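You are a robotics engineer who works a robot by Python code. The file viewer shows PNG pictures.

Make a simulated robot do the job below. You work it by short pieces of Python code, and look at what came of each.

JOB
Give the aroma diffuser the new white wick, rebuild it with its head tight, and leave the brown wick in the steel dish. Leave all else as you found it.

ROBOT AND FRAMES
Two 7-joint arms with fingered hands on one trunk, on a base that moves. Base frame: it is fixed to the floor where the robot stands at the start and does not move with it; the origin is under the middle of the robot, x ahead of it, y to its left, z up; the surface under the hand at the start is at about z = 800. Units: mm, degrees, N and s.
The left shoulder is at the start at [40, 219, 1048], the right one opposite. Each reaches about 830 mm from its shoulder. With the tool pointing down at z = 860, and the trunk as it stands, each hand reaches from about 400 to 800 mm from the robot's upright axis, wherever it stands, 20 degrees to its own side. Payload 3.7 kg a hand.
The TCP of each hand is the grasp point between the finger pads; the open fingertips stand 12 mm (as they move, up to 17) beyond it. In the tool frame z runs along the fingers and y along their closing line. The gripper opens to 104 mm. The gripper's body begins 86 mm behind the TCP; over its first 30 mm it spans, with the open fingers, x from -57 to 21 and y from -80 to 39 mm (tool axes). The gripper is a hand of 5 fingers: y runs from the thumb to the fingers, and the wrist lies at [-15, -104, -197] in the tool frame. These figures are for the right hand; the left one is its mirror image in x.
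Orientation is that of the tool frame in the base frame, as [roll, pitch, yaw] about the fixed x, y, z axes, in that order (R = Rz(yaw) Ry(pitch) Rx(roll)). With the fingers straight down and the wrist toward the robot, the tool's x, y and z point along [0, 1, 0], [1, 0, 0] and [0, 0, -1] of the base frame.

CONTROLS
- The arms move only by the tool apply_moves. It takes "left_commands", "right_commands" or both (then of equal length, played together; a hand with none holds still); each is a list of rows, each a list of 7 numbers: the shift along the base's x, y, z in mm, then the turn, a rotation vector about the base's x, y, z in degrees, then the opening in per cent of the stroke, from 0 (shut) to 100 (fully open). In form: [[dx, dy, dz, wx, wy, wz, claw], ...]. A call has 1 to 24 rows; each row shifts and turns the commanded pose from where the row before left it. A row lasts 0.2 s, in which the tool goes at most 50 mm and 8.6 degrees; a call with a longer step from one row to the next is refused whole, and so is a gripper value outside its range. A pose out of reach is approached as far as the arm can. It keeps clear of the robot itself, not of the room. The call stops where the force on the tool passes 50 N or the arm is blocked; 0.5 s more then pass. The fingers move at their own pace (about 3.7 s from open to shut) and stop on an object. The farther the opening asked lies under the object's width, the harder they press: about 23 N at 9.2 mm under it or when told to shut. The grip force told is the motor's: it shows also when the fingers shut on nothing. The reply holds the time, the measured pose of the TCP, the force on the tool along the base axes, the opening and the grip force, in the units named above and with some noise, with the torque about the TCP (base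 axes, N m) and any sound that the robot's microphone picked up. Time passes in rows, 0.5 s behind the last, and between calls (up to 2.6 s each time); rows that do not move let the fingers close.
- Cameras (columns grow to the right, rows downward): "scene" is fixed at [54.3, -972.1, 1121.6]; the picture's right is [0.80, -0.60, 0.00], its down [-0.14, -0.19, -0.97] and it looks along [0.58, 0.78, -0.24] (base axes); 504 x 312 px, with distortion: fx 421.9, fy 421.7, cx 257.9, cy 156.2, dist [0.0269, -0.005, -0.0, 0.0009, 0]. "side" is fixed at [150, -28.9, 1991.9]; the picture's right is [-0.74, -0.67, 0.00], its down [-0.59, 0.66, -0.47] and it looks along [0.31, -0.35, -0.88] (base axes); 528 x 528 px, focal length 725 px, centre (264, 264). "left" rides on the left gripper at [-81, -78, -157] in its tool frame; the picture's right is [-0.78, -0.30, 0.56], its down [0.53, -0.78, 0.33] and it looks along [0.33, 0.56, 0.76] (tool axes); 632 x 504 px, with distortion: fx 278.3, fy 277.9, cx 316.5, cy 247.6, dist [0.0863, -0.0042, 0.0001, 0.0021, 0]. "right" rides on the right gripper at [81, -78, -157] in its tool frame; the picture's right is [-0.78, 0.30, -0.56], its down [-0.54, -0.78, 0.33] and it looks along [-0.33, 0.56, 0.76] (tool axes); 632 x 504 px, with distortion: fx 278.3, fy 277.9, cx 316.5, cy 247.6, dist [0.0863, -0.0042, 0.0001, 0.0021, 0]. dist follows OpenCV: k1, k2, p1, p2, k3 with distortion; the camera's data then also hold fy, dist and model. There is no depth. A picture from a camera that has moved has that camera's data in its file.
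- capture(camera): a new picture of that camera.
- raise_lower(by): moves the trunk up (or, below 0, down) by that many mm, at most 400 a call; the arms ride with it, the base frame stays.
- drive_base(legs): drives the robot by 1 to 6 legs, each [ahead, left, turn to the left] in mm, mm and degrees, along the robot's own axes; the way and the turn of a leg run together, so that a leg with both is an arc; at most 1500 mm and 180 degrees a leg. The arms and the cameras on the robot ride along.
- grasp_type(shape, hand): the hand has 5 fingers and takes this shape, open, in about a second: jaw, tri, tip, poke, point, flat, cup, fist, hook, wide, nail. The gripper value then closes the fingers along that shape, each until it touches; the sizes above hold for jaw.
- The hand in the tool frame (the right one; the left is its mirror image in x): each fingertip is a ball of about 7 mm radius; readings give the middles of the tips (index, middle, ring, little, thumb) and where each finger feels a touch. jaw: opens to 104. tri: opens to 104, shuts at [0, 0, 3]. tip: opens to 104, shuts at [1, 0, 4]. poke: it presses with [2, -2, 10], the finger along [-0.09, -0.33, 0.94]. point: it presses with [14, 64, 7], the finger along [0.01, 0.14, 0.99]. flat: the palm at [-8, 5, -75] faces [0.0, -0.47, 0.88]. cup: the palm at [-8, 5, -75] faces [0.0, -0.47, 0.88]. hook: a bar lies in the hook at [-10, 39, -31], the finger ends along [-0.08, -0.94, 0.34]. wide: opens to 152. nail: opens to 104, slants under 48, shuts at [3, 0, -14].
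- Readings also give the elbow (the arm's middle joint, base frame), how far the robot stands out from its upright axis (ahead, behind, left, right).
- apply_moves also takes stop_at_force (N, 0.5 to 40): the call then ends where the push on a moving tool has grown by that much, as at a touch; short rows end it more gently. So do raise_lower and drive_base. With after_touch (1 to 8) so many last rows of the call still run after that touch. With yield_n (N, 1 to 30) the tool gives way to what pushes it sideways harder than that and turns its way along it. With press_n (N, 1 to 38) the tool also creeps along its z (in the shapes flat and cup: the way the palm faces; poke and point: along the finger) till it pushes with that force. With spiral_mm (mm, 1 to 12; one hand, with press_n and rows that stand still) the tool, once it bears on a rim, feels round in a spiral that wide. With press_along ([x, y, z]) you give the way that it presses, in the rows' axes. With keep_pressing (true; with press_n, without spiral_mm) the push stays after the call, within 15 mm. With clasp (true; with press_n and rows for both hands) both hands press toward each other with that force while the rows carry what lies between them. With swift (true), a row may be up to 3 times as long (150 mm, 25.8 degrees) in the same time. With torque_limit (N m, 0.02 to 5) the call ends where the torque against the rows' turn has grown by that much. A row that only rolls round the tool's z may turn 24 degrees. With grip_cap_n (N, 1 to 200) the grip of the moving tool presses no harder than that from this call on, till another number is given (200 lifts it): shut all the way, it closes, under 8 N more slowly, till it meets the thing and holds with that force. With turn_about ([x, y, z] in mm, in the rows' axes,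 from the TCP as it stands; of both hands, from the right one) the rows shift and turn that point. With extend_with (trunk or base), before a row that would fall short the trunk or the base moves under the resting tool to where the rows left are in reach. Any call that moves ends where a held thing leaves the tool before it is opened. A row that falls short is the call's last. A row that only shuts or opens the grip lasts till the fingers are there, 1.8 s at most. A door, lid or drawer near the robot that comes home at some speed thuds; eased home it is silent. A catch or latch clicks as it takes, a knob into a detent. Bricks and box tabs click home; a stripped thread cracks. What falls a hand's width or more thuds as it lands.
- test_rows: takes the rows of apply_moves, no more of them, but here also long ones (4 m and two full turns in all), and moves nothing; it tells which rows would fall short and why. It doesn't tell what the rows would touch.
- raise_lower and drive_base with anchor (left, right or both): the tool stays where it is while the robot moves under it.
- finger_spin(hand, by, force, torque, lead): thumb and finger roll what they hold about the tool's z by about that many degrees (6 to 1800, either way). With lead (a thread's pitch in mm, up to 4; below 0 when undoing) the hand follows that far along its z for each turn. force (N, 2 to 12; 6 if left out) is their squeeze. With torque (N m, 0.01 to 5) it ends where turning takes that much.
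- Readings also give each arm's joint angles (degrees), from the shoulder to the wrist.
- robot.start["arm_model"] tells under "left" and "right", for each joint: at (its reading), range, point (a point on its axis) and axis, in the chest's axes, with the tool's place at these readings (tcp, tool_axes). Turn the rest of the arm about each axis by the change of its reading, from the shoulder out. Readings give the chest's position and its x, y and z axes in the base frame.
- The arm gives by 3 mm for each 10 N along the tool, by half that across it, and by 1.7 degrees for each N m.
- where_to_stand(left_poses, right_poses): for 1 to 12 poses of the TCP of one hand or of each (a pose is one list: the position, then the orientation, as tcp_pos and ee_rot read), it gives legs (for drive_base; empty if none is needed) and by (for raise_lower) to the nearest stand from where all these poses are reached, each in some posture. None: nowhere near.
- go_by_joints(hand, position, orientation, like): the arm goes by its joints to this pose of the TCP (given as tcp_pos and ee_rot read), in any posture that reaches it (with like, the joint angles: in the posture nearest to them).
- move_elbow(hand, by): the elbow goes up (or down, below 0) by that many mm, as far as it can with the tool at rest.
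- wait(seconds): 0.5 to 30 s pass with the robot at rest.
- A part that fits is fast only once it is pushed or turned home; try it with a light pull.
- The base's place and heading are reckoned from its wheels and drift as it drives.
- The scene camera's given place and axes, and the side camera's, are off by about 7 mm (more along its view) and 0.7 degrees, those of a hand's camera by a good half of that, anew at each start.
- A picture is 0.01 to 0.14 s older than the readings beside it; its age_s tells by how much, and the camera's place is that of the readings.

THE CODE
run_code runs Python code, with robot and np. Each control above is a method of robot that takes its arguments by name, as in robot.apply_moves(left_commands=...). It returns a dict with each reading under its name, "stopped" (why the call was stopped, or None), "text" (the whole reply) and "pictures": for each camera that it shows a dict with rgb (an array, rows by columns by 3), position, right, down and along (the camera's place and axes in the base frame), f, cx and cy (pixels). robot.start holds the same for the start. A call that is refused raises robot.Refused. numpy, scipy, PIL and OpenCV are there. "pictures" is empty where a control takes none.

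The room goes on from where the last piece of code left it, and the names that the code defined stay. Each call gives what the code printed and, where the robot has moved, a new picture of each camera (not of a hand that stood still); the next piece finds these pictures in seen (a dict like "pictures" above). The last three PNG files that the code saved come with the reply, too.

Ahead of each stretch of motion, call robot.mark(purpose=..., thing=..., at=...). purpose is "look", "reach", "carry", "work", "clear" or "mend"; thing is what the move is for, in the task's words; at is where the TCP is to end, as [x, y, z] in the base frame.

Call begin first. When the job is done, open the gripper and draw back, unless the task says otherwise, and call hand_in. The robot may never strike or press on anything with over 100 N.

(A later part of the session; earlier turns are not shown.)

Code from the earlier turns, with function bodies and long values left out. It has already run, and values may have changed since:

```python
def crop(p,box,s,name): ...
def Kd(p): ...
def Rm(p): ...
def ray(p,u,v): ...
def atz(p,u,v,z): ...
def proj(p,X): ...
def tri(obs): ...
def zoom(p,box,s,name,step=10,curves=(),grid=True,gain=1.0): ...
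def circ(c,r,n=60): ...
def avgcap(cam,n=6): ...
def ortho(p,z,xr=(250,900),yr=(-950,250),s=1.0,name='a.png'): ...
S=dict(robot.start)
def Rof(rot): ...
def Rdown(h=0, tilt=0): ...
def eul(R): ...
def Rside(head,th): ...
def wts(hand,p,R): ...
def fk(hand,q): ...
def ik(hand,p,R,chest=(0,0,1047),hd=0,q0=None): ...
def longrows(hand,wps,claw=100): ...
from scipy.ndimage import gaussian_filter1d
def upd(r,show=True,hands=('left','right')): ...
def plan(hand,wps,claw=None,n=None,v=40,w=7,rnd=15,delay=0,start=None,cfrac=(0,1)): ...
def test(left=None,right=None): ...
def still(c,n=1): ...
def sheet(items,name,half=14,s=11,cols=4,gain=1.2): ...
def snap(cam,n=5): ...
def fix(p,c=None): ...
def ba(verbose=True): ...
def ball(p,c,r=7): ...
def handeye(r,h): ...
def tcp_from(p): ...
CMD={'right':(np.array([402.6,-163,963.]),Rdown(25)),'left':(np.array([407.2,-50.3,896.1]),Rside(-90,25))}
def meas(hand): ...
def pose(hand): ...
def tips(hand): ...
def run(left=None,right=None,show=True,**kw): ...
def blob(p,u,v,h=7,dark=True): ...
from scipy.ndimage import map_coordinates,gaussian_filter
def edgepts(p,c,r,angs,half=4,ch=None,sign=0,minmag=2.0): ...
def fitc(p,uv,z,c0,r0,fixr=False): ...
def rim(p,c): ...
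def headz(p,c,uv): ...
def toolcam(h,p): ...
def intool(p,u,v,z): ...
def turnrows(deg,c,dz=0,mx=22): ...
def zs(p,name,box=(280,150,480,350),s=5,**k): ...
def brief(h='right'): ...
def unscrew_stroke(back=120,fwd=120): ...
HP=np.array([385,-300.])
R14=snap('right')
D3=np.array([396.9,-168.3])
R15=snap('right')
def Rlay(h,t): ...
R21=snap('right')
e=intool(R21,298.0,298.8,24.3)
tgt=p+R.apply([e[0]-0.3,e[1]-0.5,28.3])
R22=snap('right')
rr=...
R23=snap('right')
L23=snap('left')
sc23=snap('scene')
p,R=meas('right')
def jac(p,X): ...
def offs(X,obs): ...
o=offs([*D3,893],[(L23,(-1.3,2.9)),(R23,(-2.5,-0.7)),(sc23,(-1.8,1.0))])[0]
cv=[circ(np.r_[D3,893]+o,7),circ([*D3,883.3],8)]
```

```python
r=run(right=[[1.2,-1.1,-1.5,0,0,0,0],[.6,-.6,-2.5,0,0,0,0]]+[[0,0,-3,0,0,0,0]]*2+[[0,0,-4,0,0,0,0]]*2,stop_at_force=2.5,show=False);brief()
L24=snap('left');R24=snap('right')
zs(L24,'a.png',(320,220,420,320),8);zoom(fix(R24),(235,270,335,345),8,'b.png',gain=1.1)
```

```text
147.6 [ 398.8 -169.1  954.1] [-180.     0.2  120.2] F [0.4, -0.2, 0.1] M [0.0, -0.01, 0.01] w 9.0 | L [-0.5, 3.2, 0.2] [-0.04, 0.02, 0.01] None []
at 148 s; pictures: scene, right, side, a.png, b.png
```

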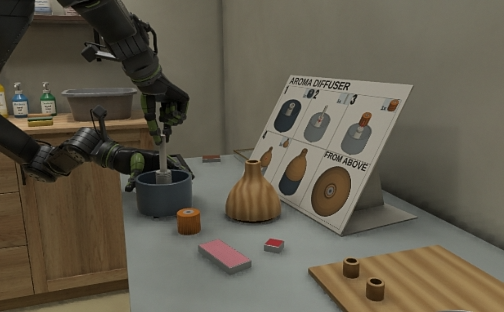

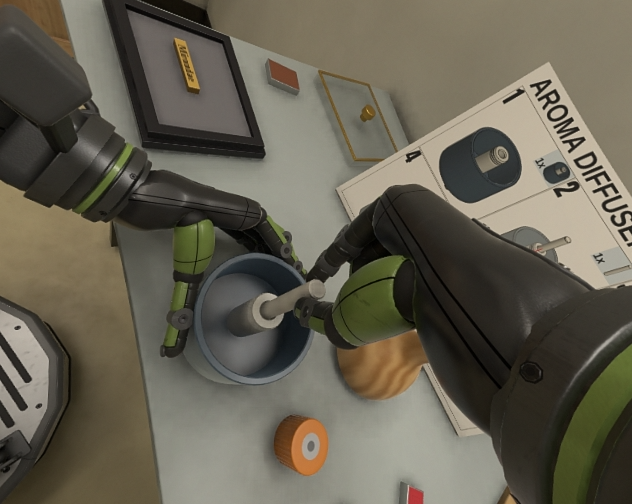

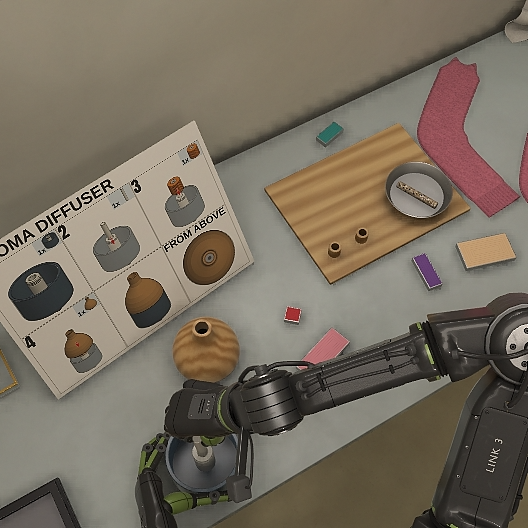

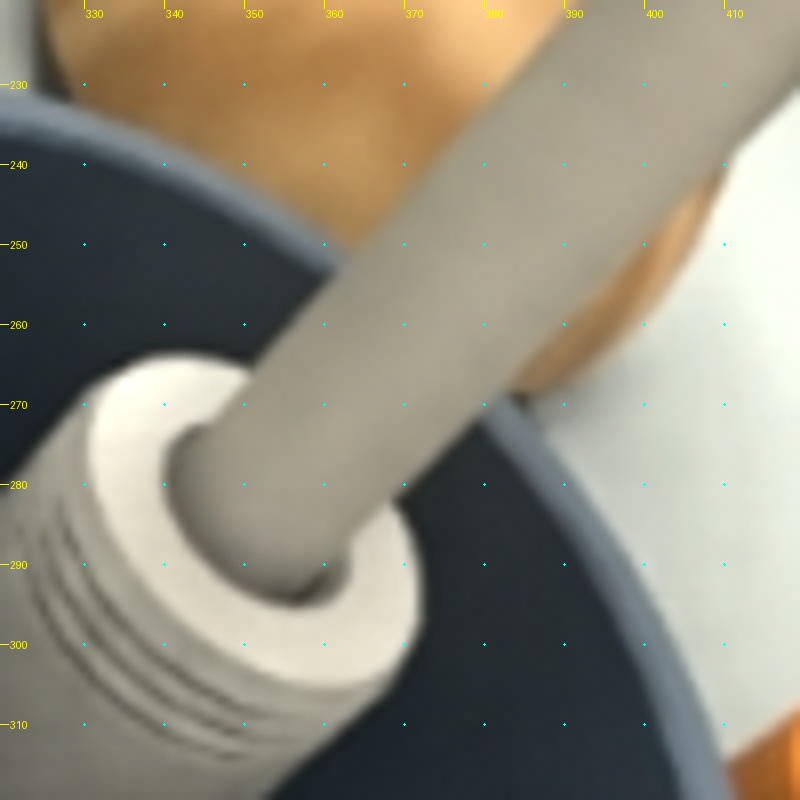

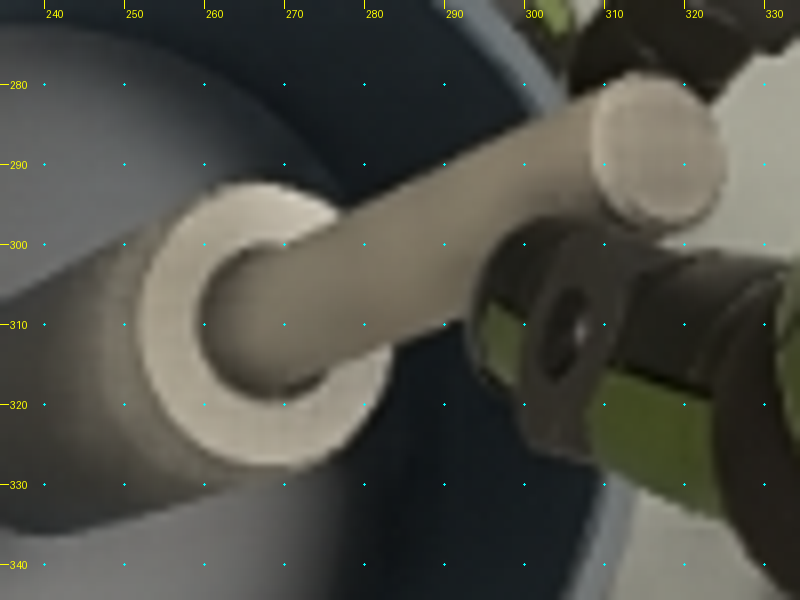

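```python
print(pose('right')[0])
r=run(right=[[-.15,-.02,-5,0,0,0,0]]*10+[[0,0,-2.5,0,0,0,0]]*2+[[0,0,-1.5,0,0,0,0]]*3,stop_at_force=3,show=False);brief()
L25=snap('left');R25=snap('right');sc25=snap('scene')
cv=[circ([*D3,902],7)]
zs(L25,'a.png',(320,220,420,320),8,curves=cv);zoom(fix(R25),(255,260,345,335),8,'b.png',gain=1.1,curves=cv)
```

```text
[ 398.7 -170.   954. ]
sync right cmd [ 397.2 -170.2  894.5] meas [ 397.8 -170.3  897.9] stopped in row 15 (right hand): the force on the tool changed by as much as was asked; the commanded pose now lies on the row's line, as far along as the tool got
151.2 [ 397.8 -170.3  897.9] [-180.     0.2  120.2] F [0.2, 0.5, 1.5] M [0.01, 0.0, 0.01] w 9.0 | L [1.1, 1.3, 0.5] [-0.02, 0.0, 0.0] stopped in row 15 (right hand): the force on the tool changed by as much as was asked; the commanded pose now lies on the row's line, as far along as the tool got []
at 151 s; pictures: scene, right, side, a.png, b.png
```

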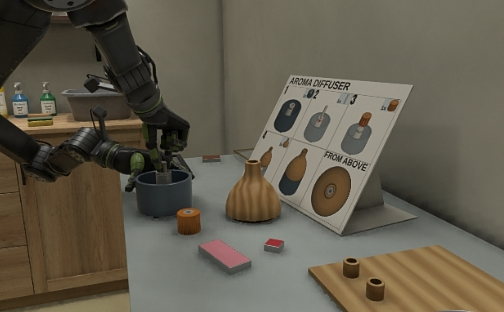

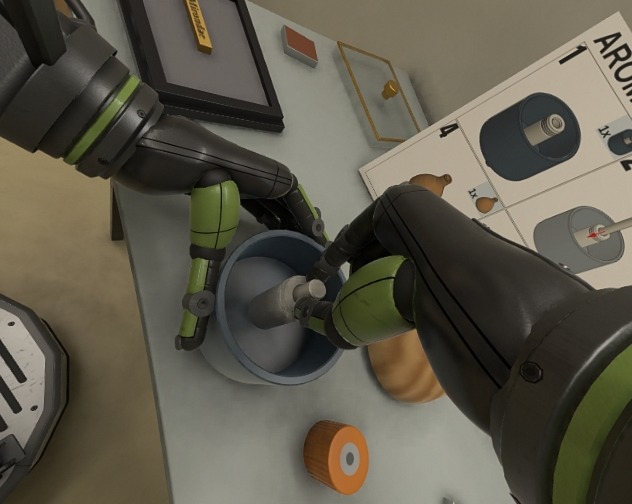

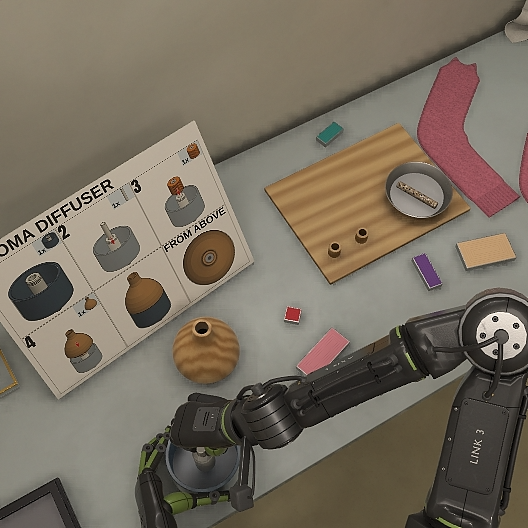

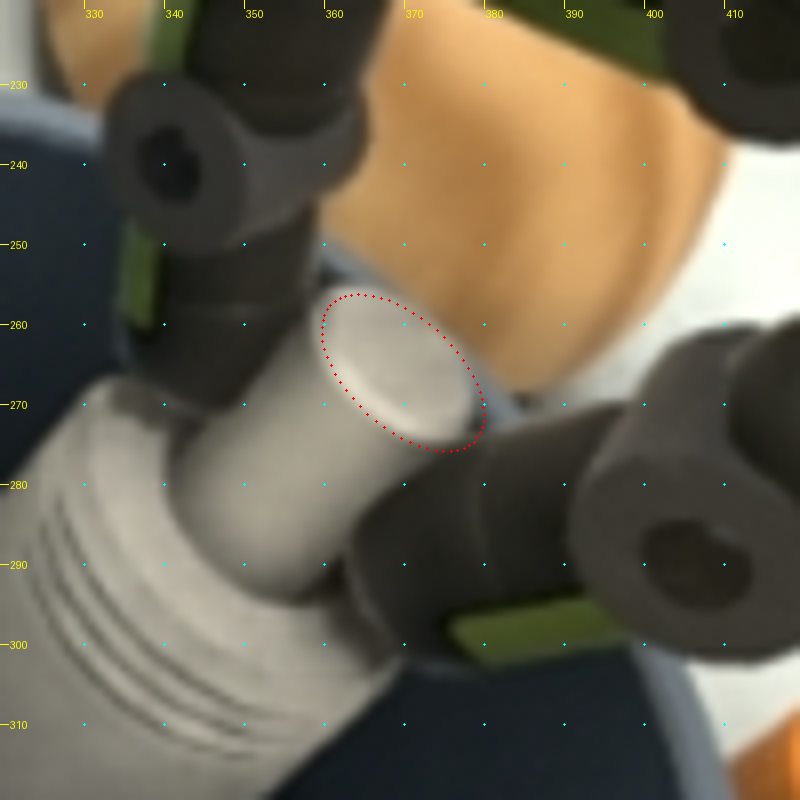

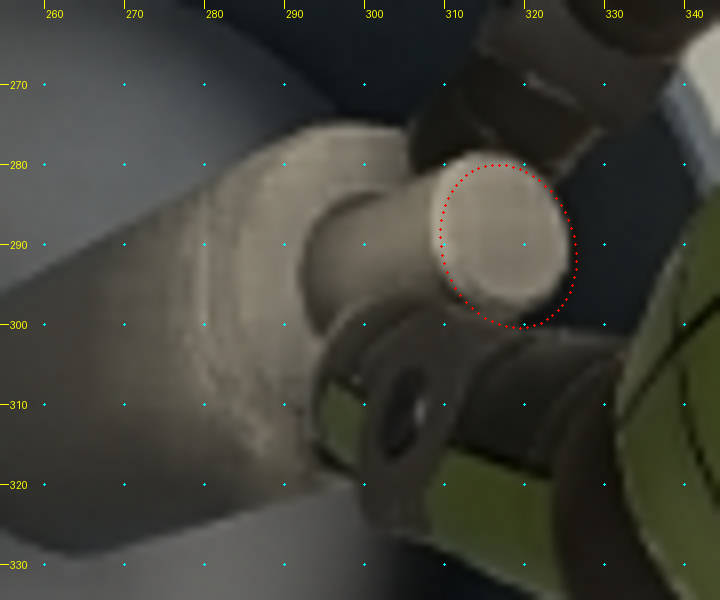

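```python
CMD['right']=(np.array([397.2,-170.2,897.3]),Rdown(30))
print('head after release',intool(R15,*blob(R15,321,289,9),-9),'held',intool(R14,*blob(R14,321,289,9),-9))
robot.mark(purpose='clear',thing='new white wick',at=[397,-170,940])
run(right=still(30,1),show=False)
robot.mark(purpose='reach',thing='diffuser head',at=[385,-300,828])
rr=plan('right',[([397.2,-170.2,942],Rdown(30)),([391,-240,942],Rdown(45)),([*HP,905],Rdown(60)),([*HP,828],Rdown(60))],rnd=10,v=32,claw=56,cfrac=(0.1,.6))
if test(right=rr): run(left=still(45,len(rr)),right=rr,grip_cap_n=12)
R26=snap('right');L26=snap('left')
b=blob(R26,321,289,9);print(b,intool(R26,*b,-8.5));print(rim(L26,D3))
zs(L26,'a.png',(280,200,480,400),5,curves=[circ([*D3,902],7)]);zoom(fix(R26),(240,210,380,380),6,'b.png',gain=1.1)
```

```text
head after release [-0.5 -0.5 -9. ] held [-0. -1. -9.]
11 every row is in reach
right fingertips at the last pose, as now bent (base frame): [[396.0, -279.0, 823.0], [391.0, -307.0, 877.0], [403.0, -317.0, 885.0], [413.0, -323.0, 891.0], [373.0, -320.0, 825.0]]
clock: 155.4
left_tcp_pos: [403.9, -156.5, 852.2]
left_ee_rot: [178.5, 65.0, 89.3]
left_force: [-1.0, 2.7, 0.5]
left_moment: [-0.03, -0.04, -0.02]
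left_width: 119.2
left_finger_force: 5.3
left_shape: wide
left_fingertips: [[-6.4, 57.5, 3.0], [10.7, 55.9, 3.8], [26.6, 51.8, 0.1], [42.6, 52.4, -16.5], [0.0, -76.0, -7.6]]
left_touch: [[-8.1, 46.8, -12.5], -, [25.7, 45.7, 2.8], -, [0.8, -52.4, -26.7]]
left_joint angles: [42.0, 18.5, -68.4, 119.2, 7.7, -52.8, 115.1]
left_elbow: [252.9, 303.1, 823.6]
right_tcp_pos: [384.5, -298.7, 827.6]
right_ee_rot: [-179.8, 0.0, 150.1]
right_force: [-0.8, 0.1, 0.2]
right_moment: [-0.01, -0.05, 0.0]
right_width: 58.4
right_finger_force: 0.1
right_shape: tip
right_fingertips: [[-0.2, 36.2, 4.5], [-8.2, -3.5, -46.9], [-24.6, -6.8, -55.5], [-35.9, -7.5, -61.6], [-0.2, -37.0, 2.8]]
right_joint angles: [-35.5, 100.5, 25.6, 117.0, 116.1, -45.9, -39.7]
right_elbow: [93.7, -528.8, 1089.8]
left joints allow a turn about the tool's z of: [340.0, -110.0]
right joints allow a turn about the tool's z of: [170.0, -160.0]
--
sync left cmd [ 402.8 -161.5  850. ] meas [ 403.9 -156.5  852.2] None
(np.float64(321.2708333333333), np.float64(291.875)) [-1.1 -1.6 -8.5]
(array([ 396.2, -169.5,   51.6]), 0.08797309612470272, 84)
at 155 s; pictures: scene, right, side, a.png, b.png
```

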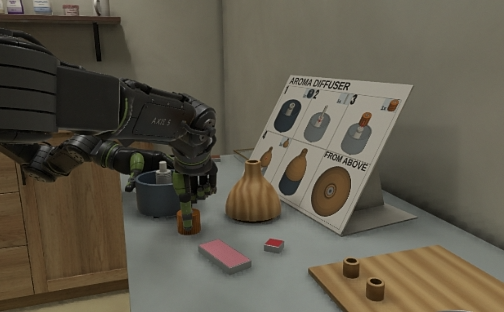

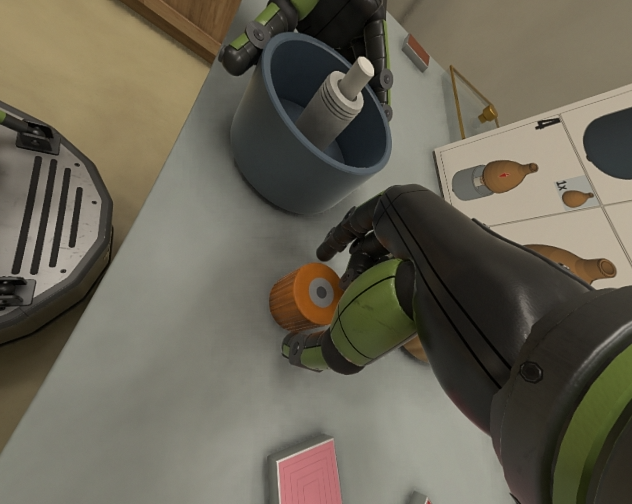

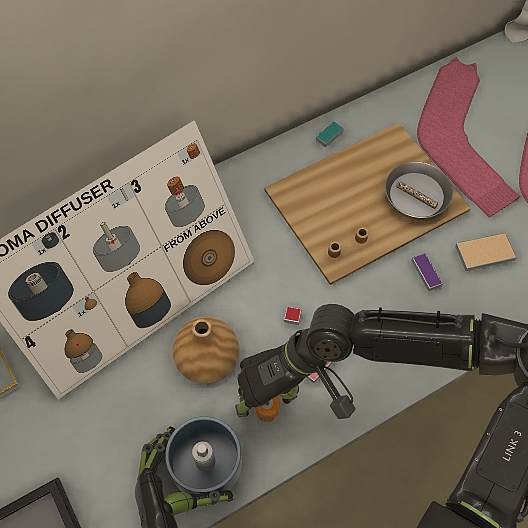

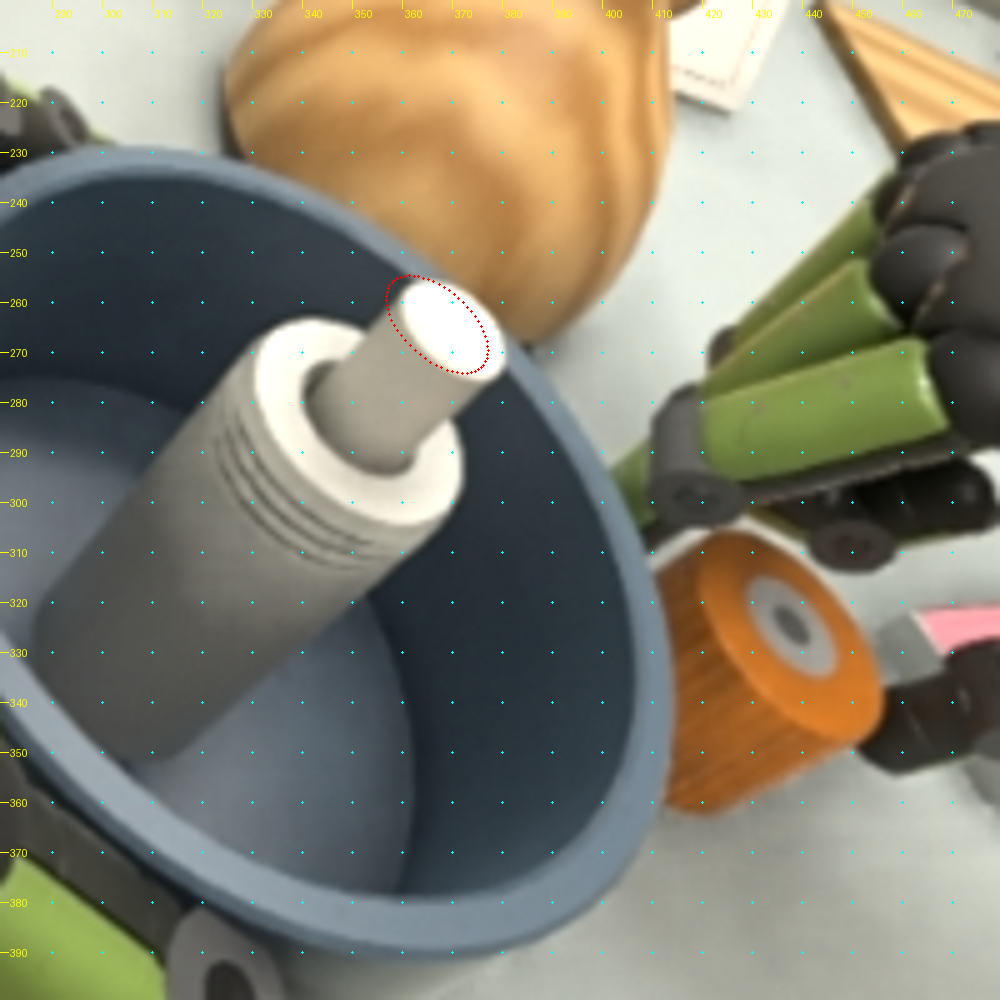

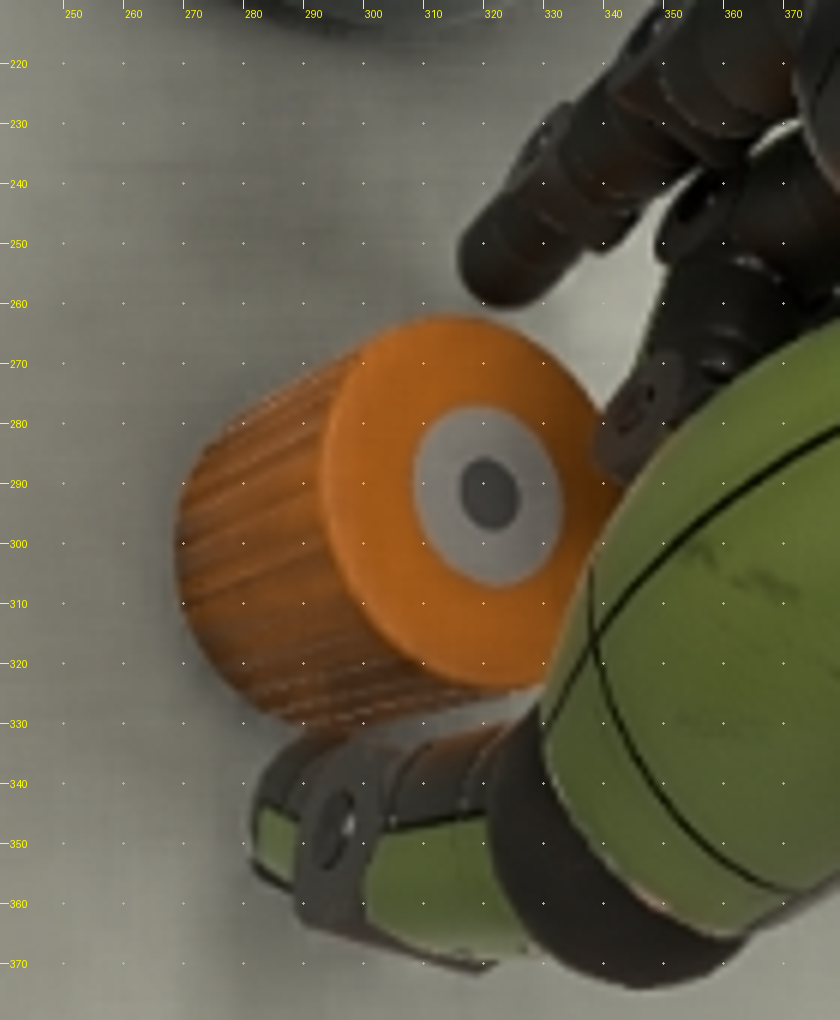

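```python
p,R=pose('right');d=R.apply([-1.1,-1.2,0])
run(left=[[0,-1.5,0,0,0,0,86],[0,-1.5,0,0,0,0,86]],right=[[float(d[0]),float(d[1]),0,0,0,0,50]]+still(25,1),grip_cap_n=12,show=False);brief()
print(S['right_finger_force'],S.get('right_touch'),S['left_width'],S.get('left_touch'))
if S['right_finger_force']<8: run(right=still(25,2),show=False);brief();print(S['right_finger_force'])
robot.mark(purpose='carry',thing='diffuser head (onto the post)',at=[397,-168.5,906])
p,R=pose('right')
rr=plan('right',[([*p[:2],952],Rdown(75)),([397,-168.5,958],Rdown(120)),([397,-168.5,940],Rdown(120))],rnd=10,v=32)
if test(right=rr): run(left=still(55,len(rr)),right=rr,grip_cap_n=12)
R27=snap('right');L27=snap('left');sc27=snap('scene')
b=blob(R27,321,289,9);print(b,intool(R27,*b,-8.5));xl=rim(L27,D3);xr=rim(R27,D3);print(xl,xr)
p,R=meas('right')
zs(L27,'a.png',(300,160,490,350),5,curves=[circ([*xl[0][:2],p[2]+8.5],21),circ([*xl[0][:2],p[2]-27.5],21),circ([*xl[0][:2],883.3],15)])
zoom(fix(R27),(220,230,370,370),6,'b.png',gain=1.2,curves=[circ([*xr[0][:2],p[2]+8.5],21),circ([*xr[0][:2],p[2]-27.5],21),circ([*xr[0][:2],883.3],15)])
zoom(fix(sc27),(130,120,200,195),12,'c.png',gain=1.5,curves=[circ([*xr[0][:2],p[2]+8.5],21),circ([*xr[0][:2],p[2]-27.5],21),circ([*xr[0][:2],883.3],15)])
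```

```text
156.3 [ 385.4 -301.   827.9] [-179.9    0.   150.1] F [-1.2, -0.4, 0.1] M [-0.01, -0.02, 0.0] w 38.7 | L [-1.1, 4.2, -0.1] [-0.03, 0.0, -0.1] None []
11.5 [[0.3, 21.3, 4.2], None, None, None, [0.0, -20.8, 2.9]] 129.2 [[-9.1, 42.7, -24.7], None, None, None, [0.0, -51.9, -28.5]]
15 every row is in reach
right fingertips at the last pose, as now bent (base frame): [[384.0, -145.0, 936.0], [406.0, -165.0, 989.0], [422.0, -161.0, 997.0], [432.0, -156.0, 1003.0], [411.0, -191.0, 937.0]]
clock: 159.8
left_tcp_pos: [403.7, -158.8, 852.0]
left_ee_rot: [178.4, 65.1, 89.2]
left_force: [-0.4, 3.8, -0.2]
left_moment: [-0.05, -0.06, -0.07]
left_width: 126.7
left_finger_force: 5.1
left_shape: wide
left_fingertips: [[-5.7, 60.3, 1.5], [10.8, 58.4, 2.9], [26.8, 54.0, 0.5], [41.8, 50.7, -15.9], [1.9, -83.4, -14.6]]
left_touch: [[-7.8, 45.2, -16.1], -, -, -, [-0.4, -53.6, -28.6]]
left_joint angles: [42.0, 18.0, -68.4, 118.9, 7.4, -52.9, 115.0]
left_elbow: [251.0, 297.2, 824.6]
right_tcp_pos: [397.1, -168.2, 940.6]
right_ee_rot: [180.0, 0.1, -149.7]
right_force: [0.3, -0.3, -0.2]
right_moment: [0.03, 0.02, 0.0]
right_width: 36.6
right_finger_force: 5.2
right_shape: tip
right_fingertips: [[-0.1, 26.4, 3.8], [-9.0, -2.1, -58.4], [-25.1, -3.8, -65.4], [-36.5, -6.3, -70.8], [0.1, -27.8, 4.1]]
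right_touch: [[-0.1, 22.0, 3.9], -, -, -, [-0.2, -20.8, 3.1]]
right_joint angles: [-51.8, 135.6, 52.6, 97.8, 153.1, -74.0, -87.3]
right_elbow: [231.5, -428.3, 1184.7]
left joints allow a turn about the tool's z of: [340.0, -110.0]
right joints allow a turn about the tool's z of: [80.0, -50.0]
--
(np.float64(321.5052631578947), np.float64(288.2631578947368)) [-0.4  0.9 -8.5]
(array([ 397.7, -168.9,   51.6]), 0.0847550402117605, 72) (array([ 395.6, -167.1,   52.2]), 0.07766984816078804, 51)
at 160 s; pictures: scene, right, left, side, a.png, b.png, c.png
```

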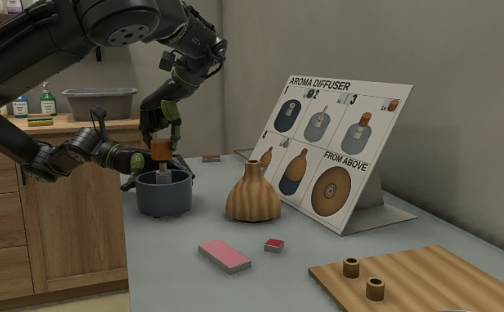

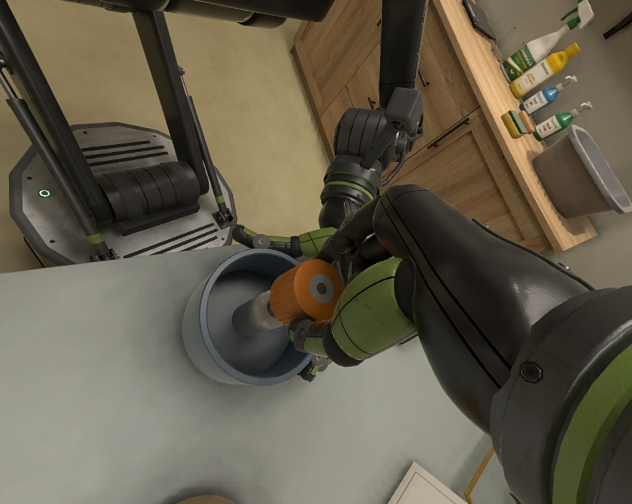

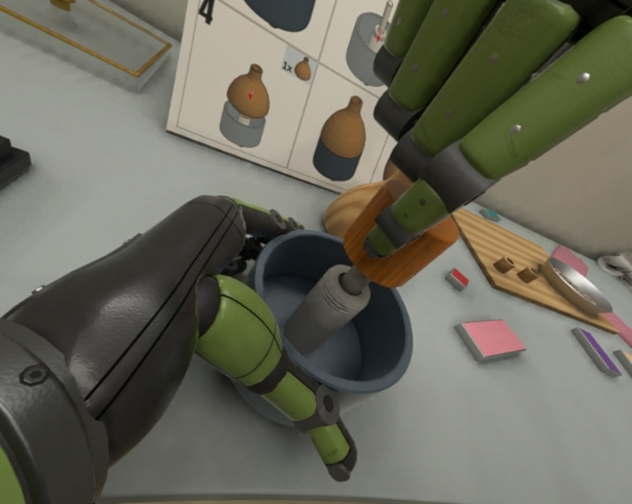

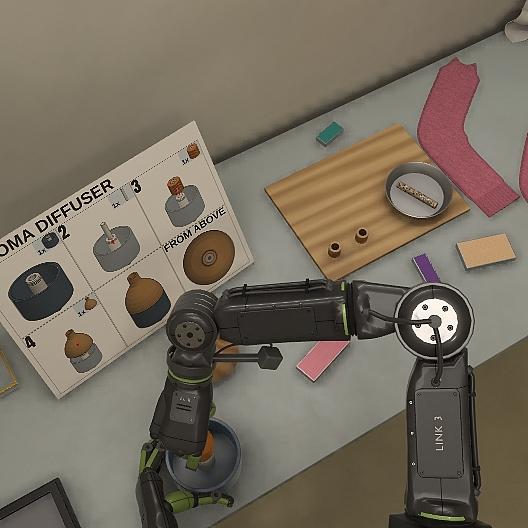

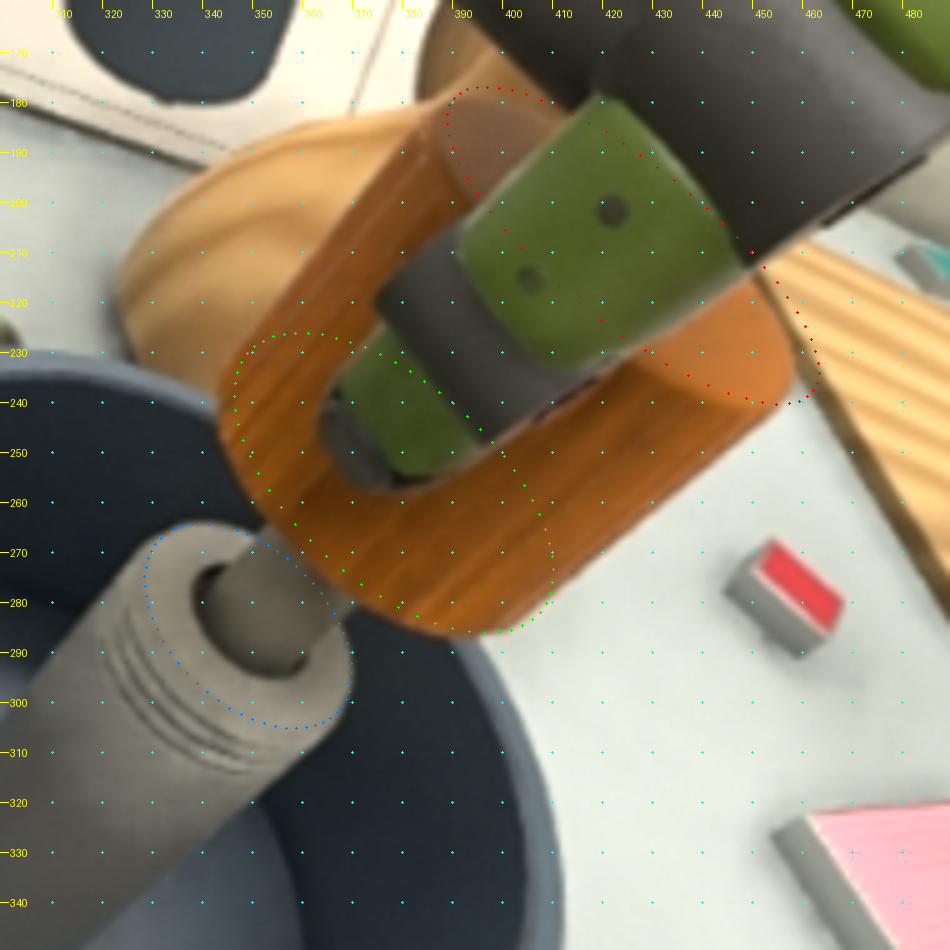

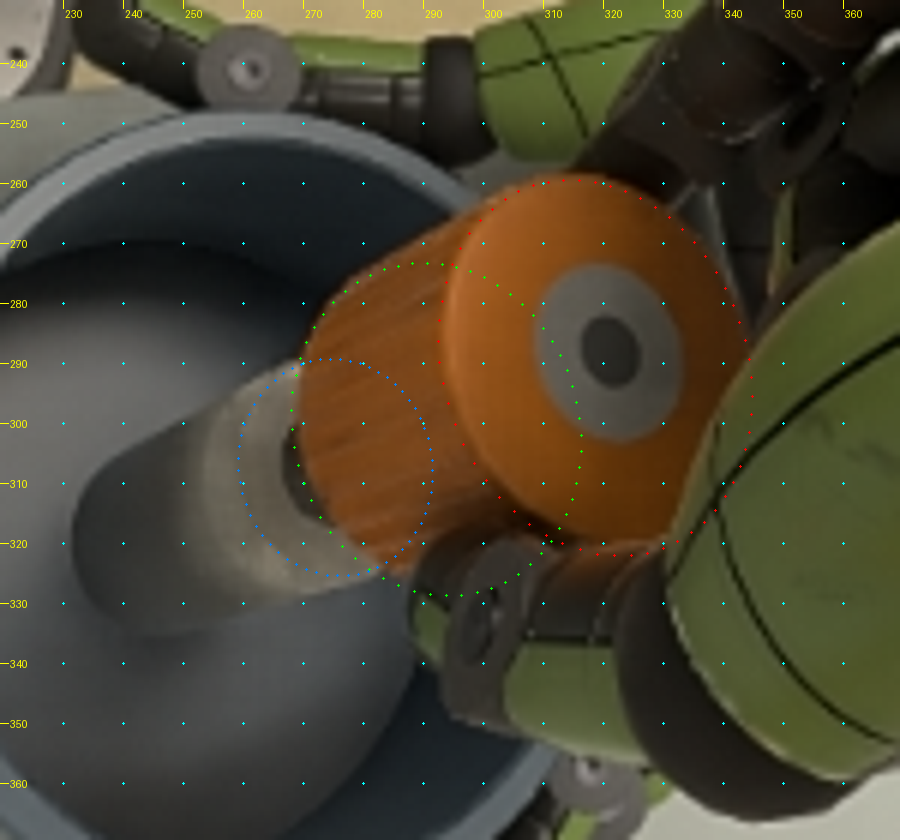

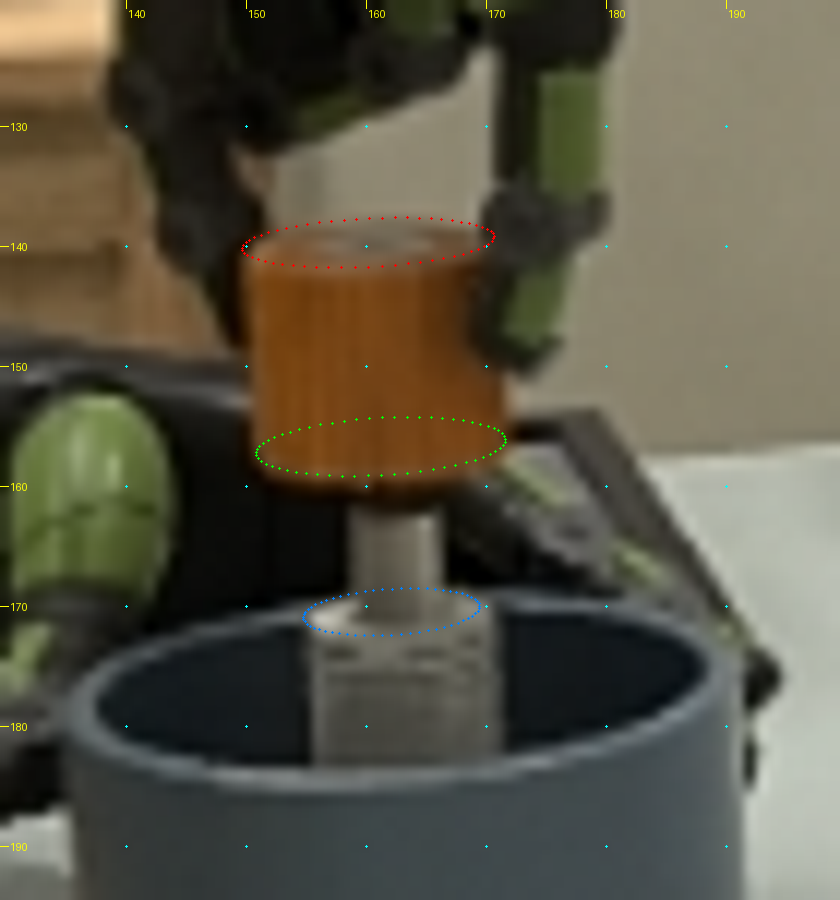

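```python
def sil(p,c,r,zs_,half=5,ch=(1,0,-1),sign=-1,sides=(1,-1)):
    # lateral offsets (mm) of a vertical cylinder's two outline edges
    q=fix(p);g=np.asarray(p['rgb']).astype(float)@np.array(ch,float);d=np.array(c)-q['position'][:2];L=np.linalg.norm(d);d/=L;n=np.array([-d[1],d[0]]);out=[]
    t=np.linspace(-half,half,101)
    for s in sides:
        o=[]
        for z in zs_:
            rr=r/np.sqrt(1-(r/L)**2);uv=proj(q,np.c_[np.array(c)+np.outer(s*(rr+t),n),np.full(len(t),z)])
            v=map_coordinates(g,[uv[:,1],uv[:,0]],order=1);gr=gaussian_filter1d(v,3,order=1,mode='nearest');gr=np.abs(gr) if sign==0 else gr*sign
            o.append(s*t[np.argmax(gr)])
        out.append(np.array(o))
    return n,out
for nm,p,c in[('L',L27,xl[0][:2]),('R',R27,xr[0][:2]),('S',sc27,xr[0][:2])]:
    n,o=sil(p,c,21,np.arange(916,947,5));print(nm,np.round(n,2).tolist(),'head',*o)
    n,o=sil(p,c,21,np.arange(916,947,5),ch=(1,1,1),sign=0);print('   head lum',*o)
    n,o=sil(p,c,15,np.arange(850,882,5),half=4,ch=(1,1,0.5));print('   post',*o)
```

```text
L [0.83, 0.55] head [ 0.8 -2.2 -2.1 -2.  -2.   4.7  2.4] [0.7 0.9 0.7 0.7 0.8 0.8 1.1]
   head lum [1.  1.2 1.1 1.3 1.3 1.2 3.4] [0.7 0.7 0.6 0.6 0.7 0.7 1. ]
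   post [1.  1.1 1.1 1.  1.1 1.1 1. ] [-1.  -1.  -1.1 -1.1 -1.  -1.  -1. ]
R [-0.97, 0.23] head [1.1 1.1 1.  1.  0.7 0.8 0.5] [ 4.6  3.8 -2.5  4.2  0.2  1.   0.5]
   head lum [ 1.1  1.1  1.1 -2.5 -0.9  1.   0.4] [-3.9 -0.   3.4  2.7  2.   0.7 -0.1]
   post [-0.8 -0.4  1.   1.   1.   1.1  1. ] [ 2.6  0.8 -0.7 -1.2 -1.  -0.9 -1. ]
S [-0.92, 0.39] head [ 0.5  0.2  0.  -0.4  1.2  0.9  0.8] [ 0.3 -0.   3.2  4.5  4.5  4.2  2.7]
   head lum [ 0.6  3.8 -0.3 -0.6  4.6  0.9  0.5] [-1.5 -0.2 -4.2 -1.8 -0.8 -3.   2.4]
   post [-1.9 -0.3 -0.2 -0.4 -0.3 -0.6 -1.7] [ 3.3 -3.2 -2.6 -3.2 -3.1 -1.4 -2.3]
at 160 s; pictures: none, as the robot has not moved
```

```python
r=run(right=[[.2,-1.2,-3,0,0,0,25],[.2,-1.1,-5,0,0,0,25]]+[[0,0,-5,0,0,0,25]]*3+[[0,0,-3,0,0,0,25]]*2+[[0,0,-2,0,0,0,25]]*6,stop_at_force=2.5,show=False);brief()
R28=snap('right');L28=snap('left');sc28=snap('scene')
b=blob(R28,321,289,9);print(b,intool(R28,*b,-8.5));xl=rim(L28,D3);xr=rim(R28,D3);print(xl,xr);headz(R28,D3,(321,289))
p,R=meas('right')
for nm,pp,c in[('L',L28,xl[0][:2]),('R',R28,xr[0][:2])]:
    n,o=sil(pp,c,21.25,p[2]+np.arange(-24,7,5),ch=(1,1,1),sign=0);print(nm,np.round(n,2).tolist(),'head',*o)
zs(L28,'a.png',(290,190,460,350),6,curves=[circ([*xl[0][:2],p[2]+8.5],21),circ([*xl[0][:2],p[2]-27.5],21)])
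print(S['right_finger_force'])
```

```text
sync right cmd [ 397.4 -170.8  899. ] meas [ 396.8 -170.1  905.9] stopped in row 12 (right hand): the force on the tool changed by as much as was asked; the commanded pose now lies on the row's line, as far along as the tool got
162.8 [ 396.8 -170.1  905.9] [ 179.9    0.1 -149.9] F [0.9, 0.9, 1.1] M [0.0, -0.05, 0.03] w 38.3 | L [-1.4, 1.8, -0.6] [-0.04, -0.04, -0.02] stopped in row 12 (right hand): the force on the tool changed by as much as was asked; the commanded pose now lies on the row's line, as far along as the tool got []
(np.float64(323.38461538461536), np.float64(288.11965811965814)) [-1.7  1.7 -8.5]
(array([ 397.8, -169.1,   51.7]), 0.09427933628690255, 63) (array([ 396.1, -167.4,   52. ]), 0.10159302975516127, 42)
rim [396.13, -167.39, 52.04] 0.1 42 head [397.24, -167.65, 915.37]
L [0.83, 0.55] head [ 0.2  0.3  0.3  0.3 -0.2 -0.3 -1.1] [-0.2 -0.3 -0.3 -0.3 -3.4  0.2  0.4]
R [-0.98, 0.22] head [ 0.4  0.5  0.5  0.6  0.4  0.5 -0.3] [ 4.4  3.8  1.6 -0.1  0.9 -1.5  1.3]
6.6
at 163 s; pictures: scene, right, side, a.png
```

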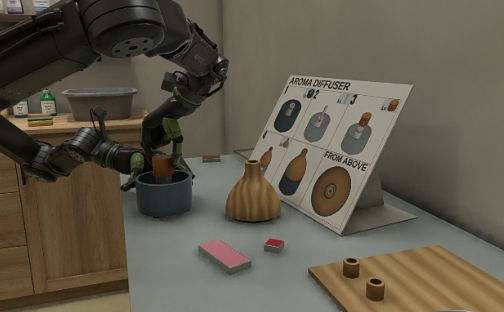

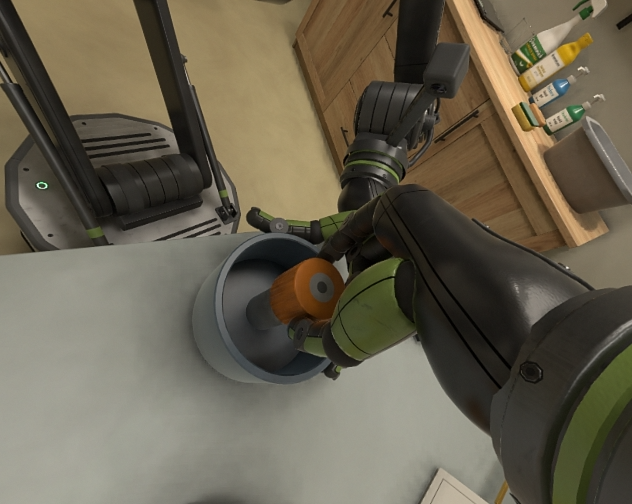

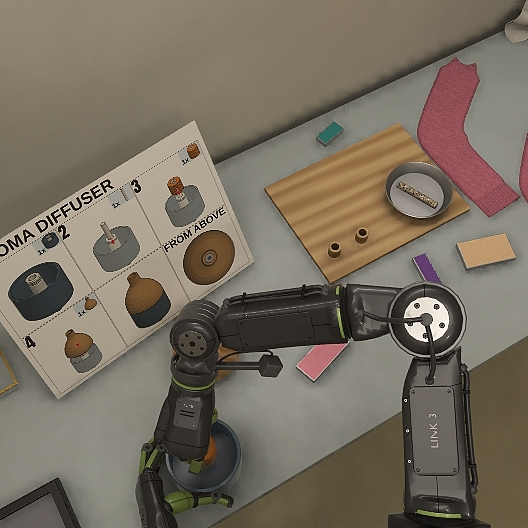

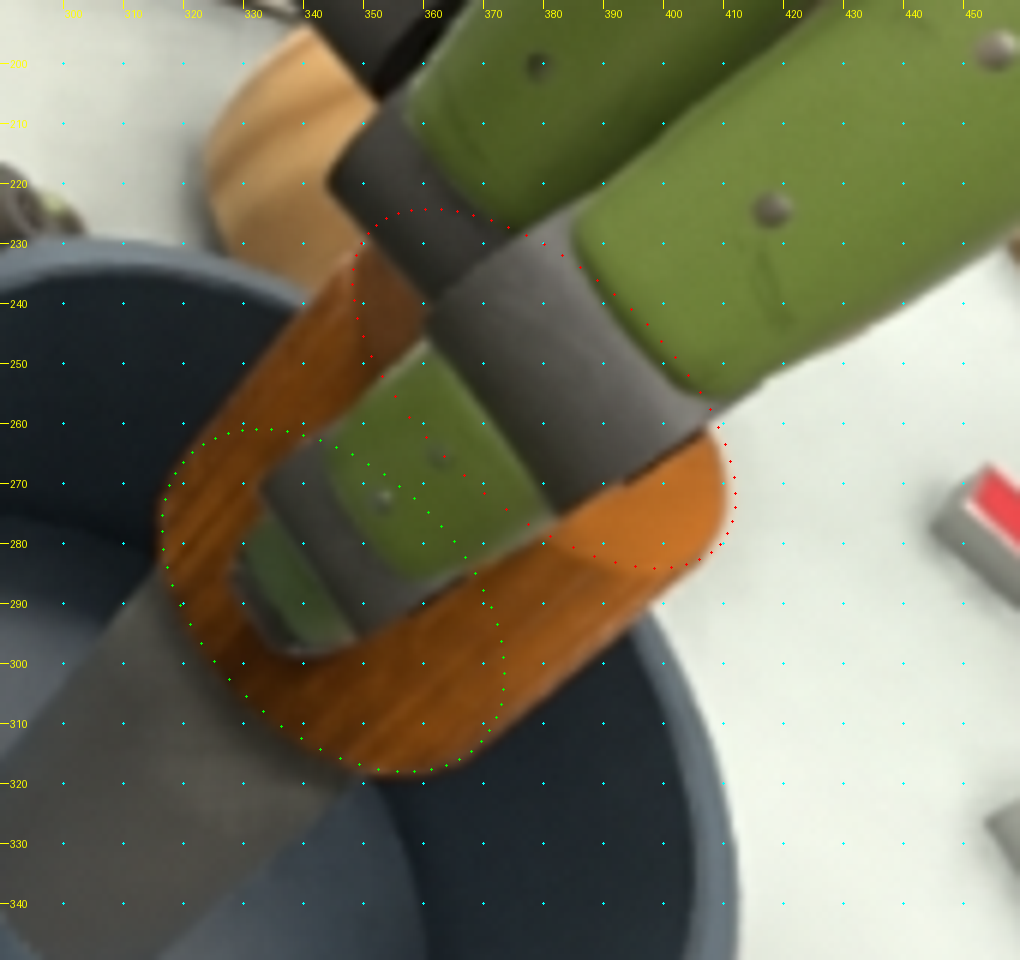

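```python
AX=np.array([397.3,-169.1])
CMD['right']=(np.array([397.4,-170.8,905.4]),Rdown(120))
robot.mark(purpose='work',thing='diffuser head (screw on tight)',at=[397.3,-169.1,899.5])
r=run(right=turnrows(-135,25),press_n=3,torque_limit=0.15,turn_about=[0,1.2,0])
R29=snap('right');L29=snap('left')
headz(L29,D3,(380,254));headz(R29,D3,(321,289));print(intool(R29,*blob(R29,321,289,9),-8.5));brief()
zs(L29,'a.png',(290,190,460,350),6)
```

```text
clock: 164.2
right_tcp_pos: [396.4, -170.7, 904.0]
right_ee_rot: [179.9, -0.3, 133.9]
right_force: [0.5, 0.6, 0.7]
right_moment: [0.0, 0.0, 0.01]
right_width: 36.9
right_finger_force: 11.5
right_shape: tip
right_fingertips: [[-0.3, 24.5, 3.4], [-7.6, -0.9, -58.8], [-24.8, -4.0, -65.9], [-37.6, -4.8, -71.1], [-1.6, -25.5, 2.4]]
right_touch: [[1.0, 20.9, 3.8], -, -, -, [-0.5, -20.9, 3.2]]
right_joint angles: [-21.2, 145.6, 13.4, 129.3, 132.0, -11.3, -5.7]
right_elbow: [157.3, -394.4, 1288.2]
right hand out of reach, approached as far as the arm can: row 5 (row 5: joint 2 at its end (1 is at the shoulder); short by 0.0 mm and 11.0 degrees)
right joints allow a turn about the tool's z of: [0.0, -120.0]
--
sync right cmd [ 397.4 -170.8  905.4] meas [ 396.4 -170.7  904. ] None
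rim [397.32, -168.66, 51.55] 0.12 59 head [397.38, -168.62, 914.09]
rim [396.23, -169.07, 51.96] 0.09 56 head [396.22, -169.01, 914.43]
[-1.1  1.4 -8.5]
164.2 [ 396.4 -170.7  904. ] [179.9  -0.3 133.9] F [0.5, 0.6, 0.7] M [0.0, 0.0, 0.01] w 36.9 | L [-1.5, 5.7, 0.5] [-0.11, -0.1, -0.21] None []
at 164 s; pictures: scene, right, side, a.png
```

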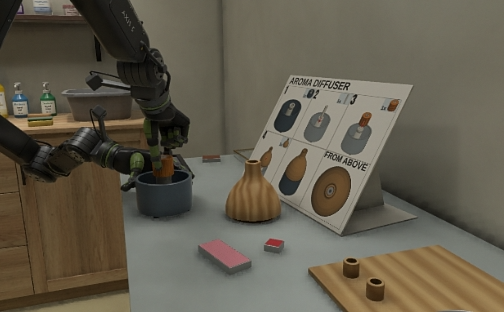

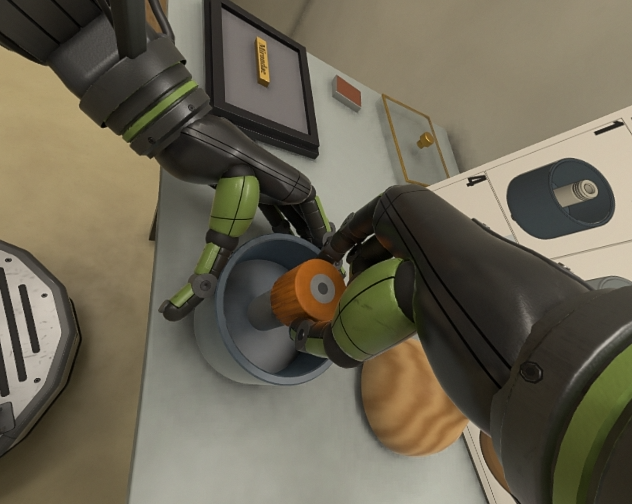

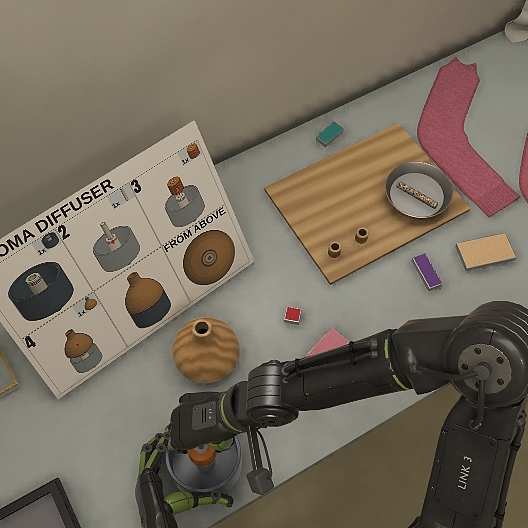

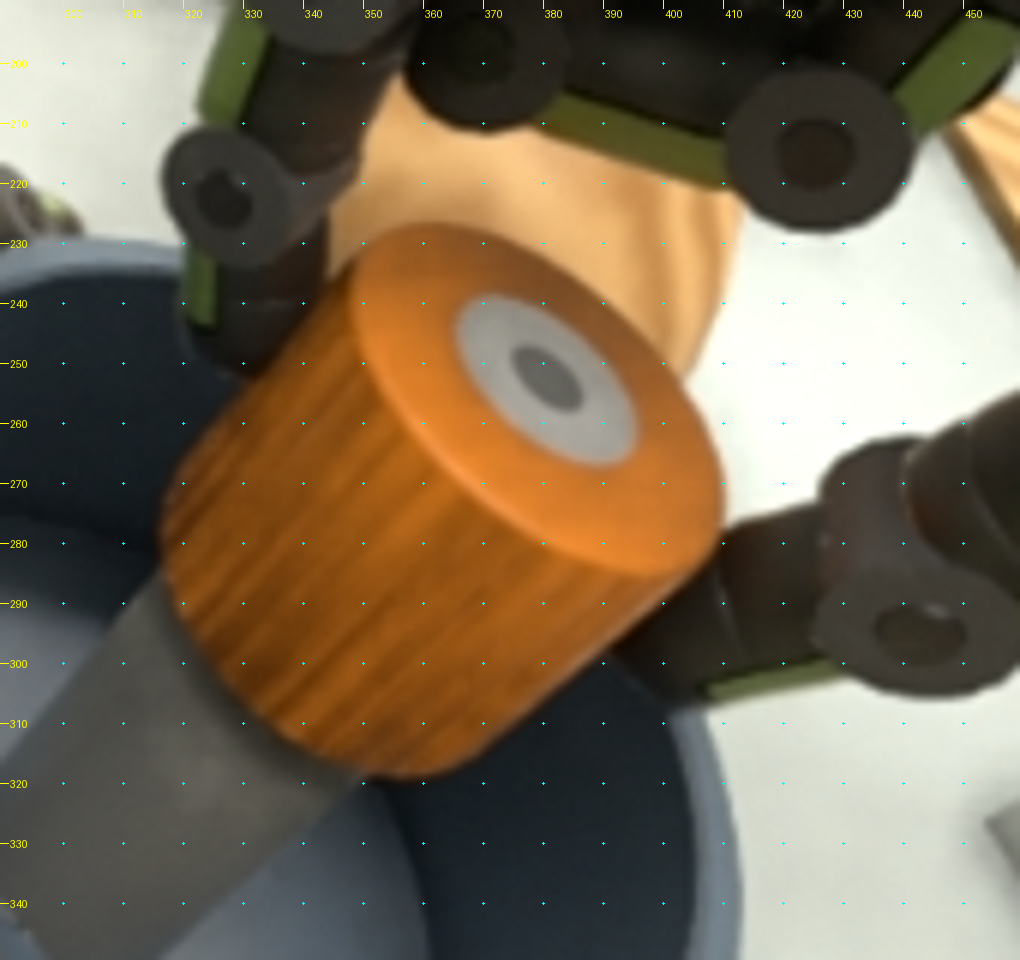

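```python
run(right=still(53,1),show=False);brief()
r=upd(robot.move_elbow(hand='right',by=-200),True,('right',))
CMD['right']=meas('right')
h=S['right_ee_rot'][2]-90
print(robot.test_rows(right_commands=[[0,0,0,0,0,(120-h)/4,53]]*4+[[0,0,0,0,0,-15,53]]*9+[[0,0,0,0,0,27,53]]*5+[[0,0,0,0,0,-27,53]]*5)['text'])
```

```text
165.7 [ 395.8 -168.7  903.5] [-180.    -0.2  134.2] F [1.2, 0.0, 0.1] M [-0.04, 0.04, 0.0] w 54.8 | L [-1.0, 3.1, -0.4] [-0.12, -0.14, 0.04] None []
clock: 168.0
right_tcp_pos: [396.6, -168.7, 904.6]
right_ee_rot: [-179.8, -0.2, 133.9]
right_force: [-1.0, -0.4, 0.6]
right_moment: [0.03, 0.01, 0.05]
right_width: 54.8
right_finger_force: 0.1
right_shape: tip
right_fingertips: [[-0.2, 35.4, 3.6], [-8.1, -2.4, -48.3], [-25.0, -6.9, -54.7], [-36.0, -8.0, -62.5], [0.5, -35.6, 2.9]]
right_joint angles: [-65.7, 114.1, 74.3, 129.2, 88.7, -54.2, 22.3]
right_elbow: [176.1, -502.1, 1103.4]
--
every row is in reach
right fingertips at the last pose, as now bent (base frame): [[430.0, -178.0, 899.0], [391.0, -176.0, 951.0], [383.0, -191.0, 958.0], [379.0, -202.0, 966.0], [361.0, -160.0, 901.0]]
at 168 s; pictures: scene, right, side
```

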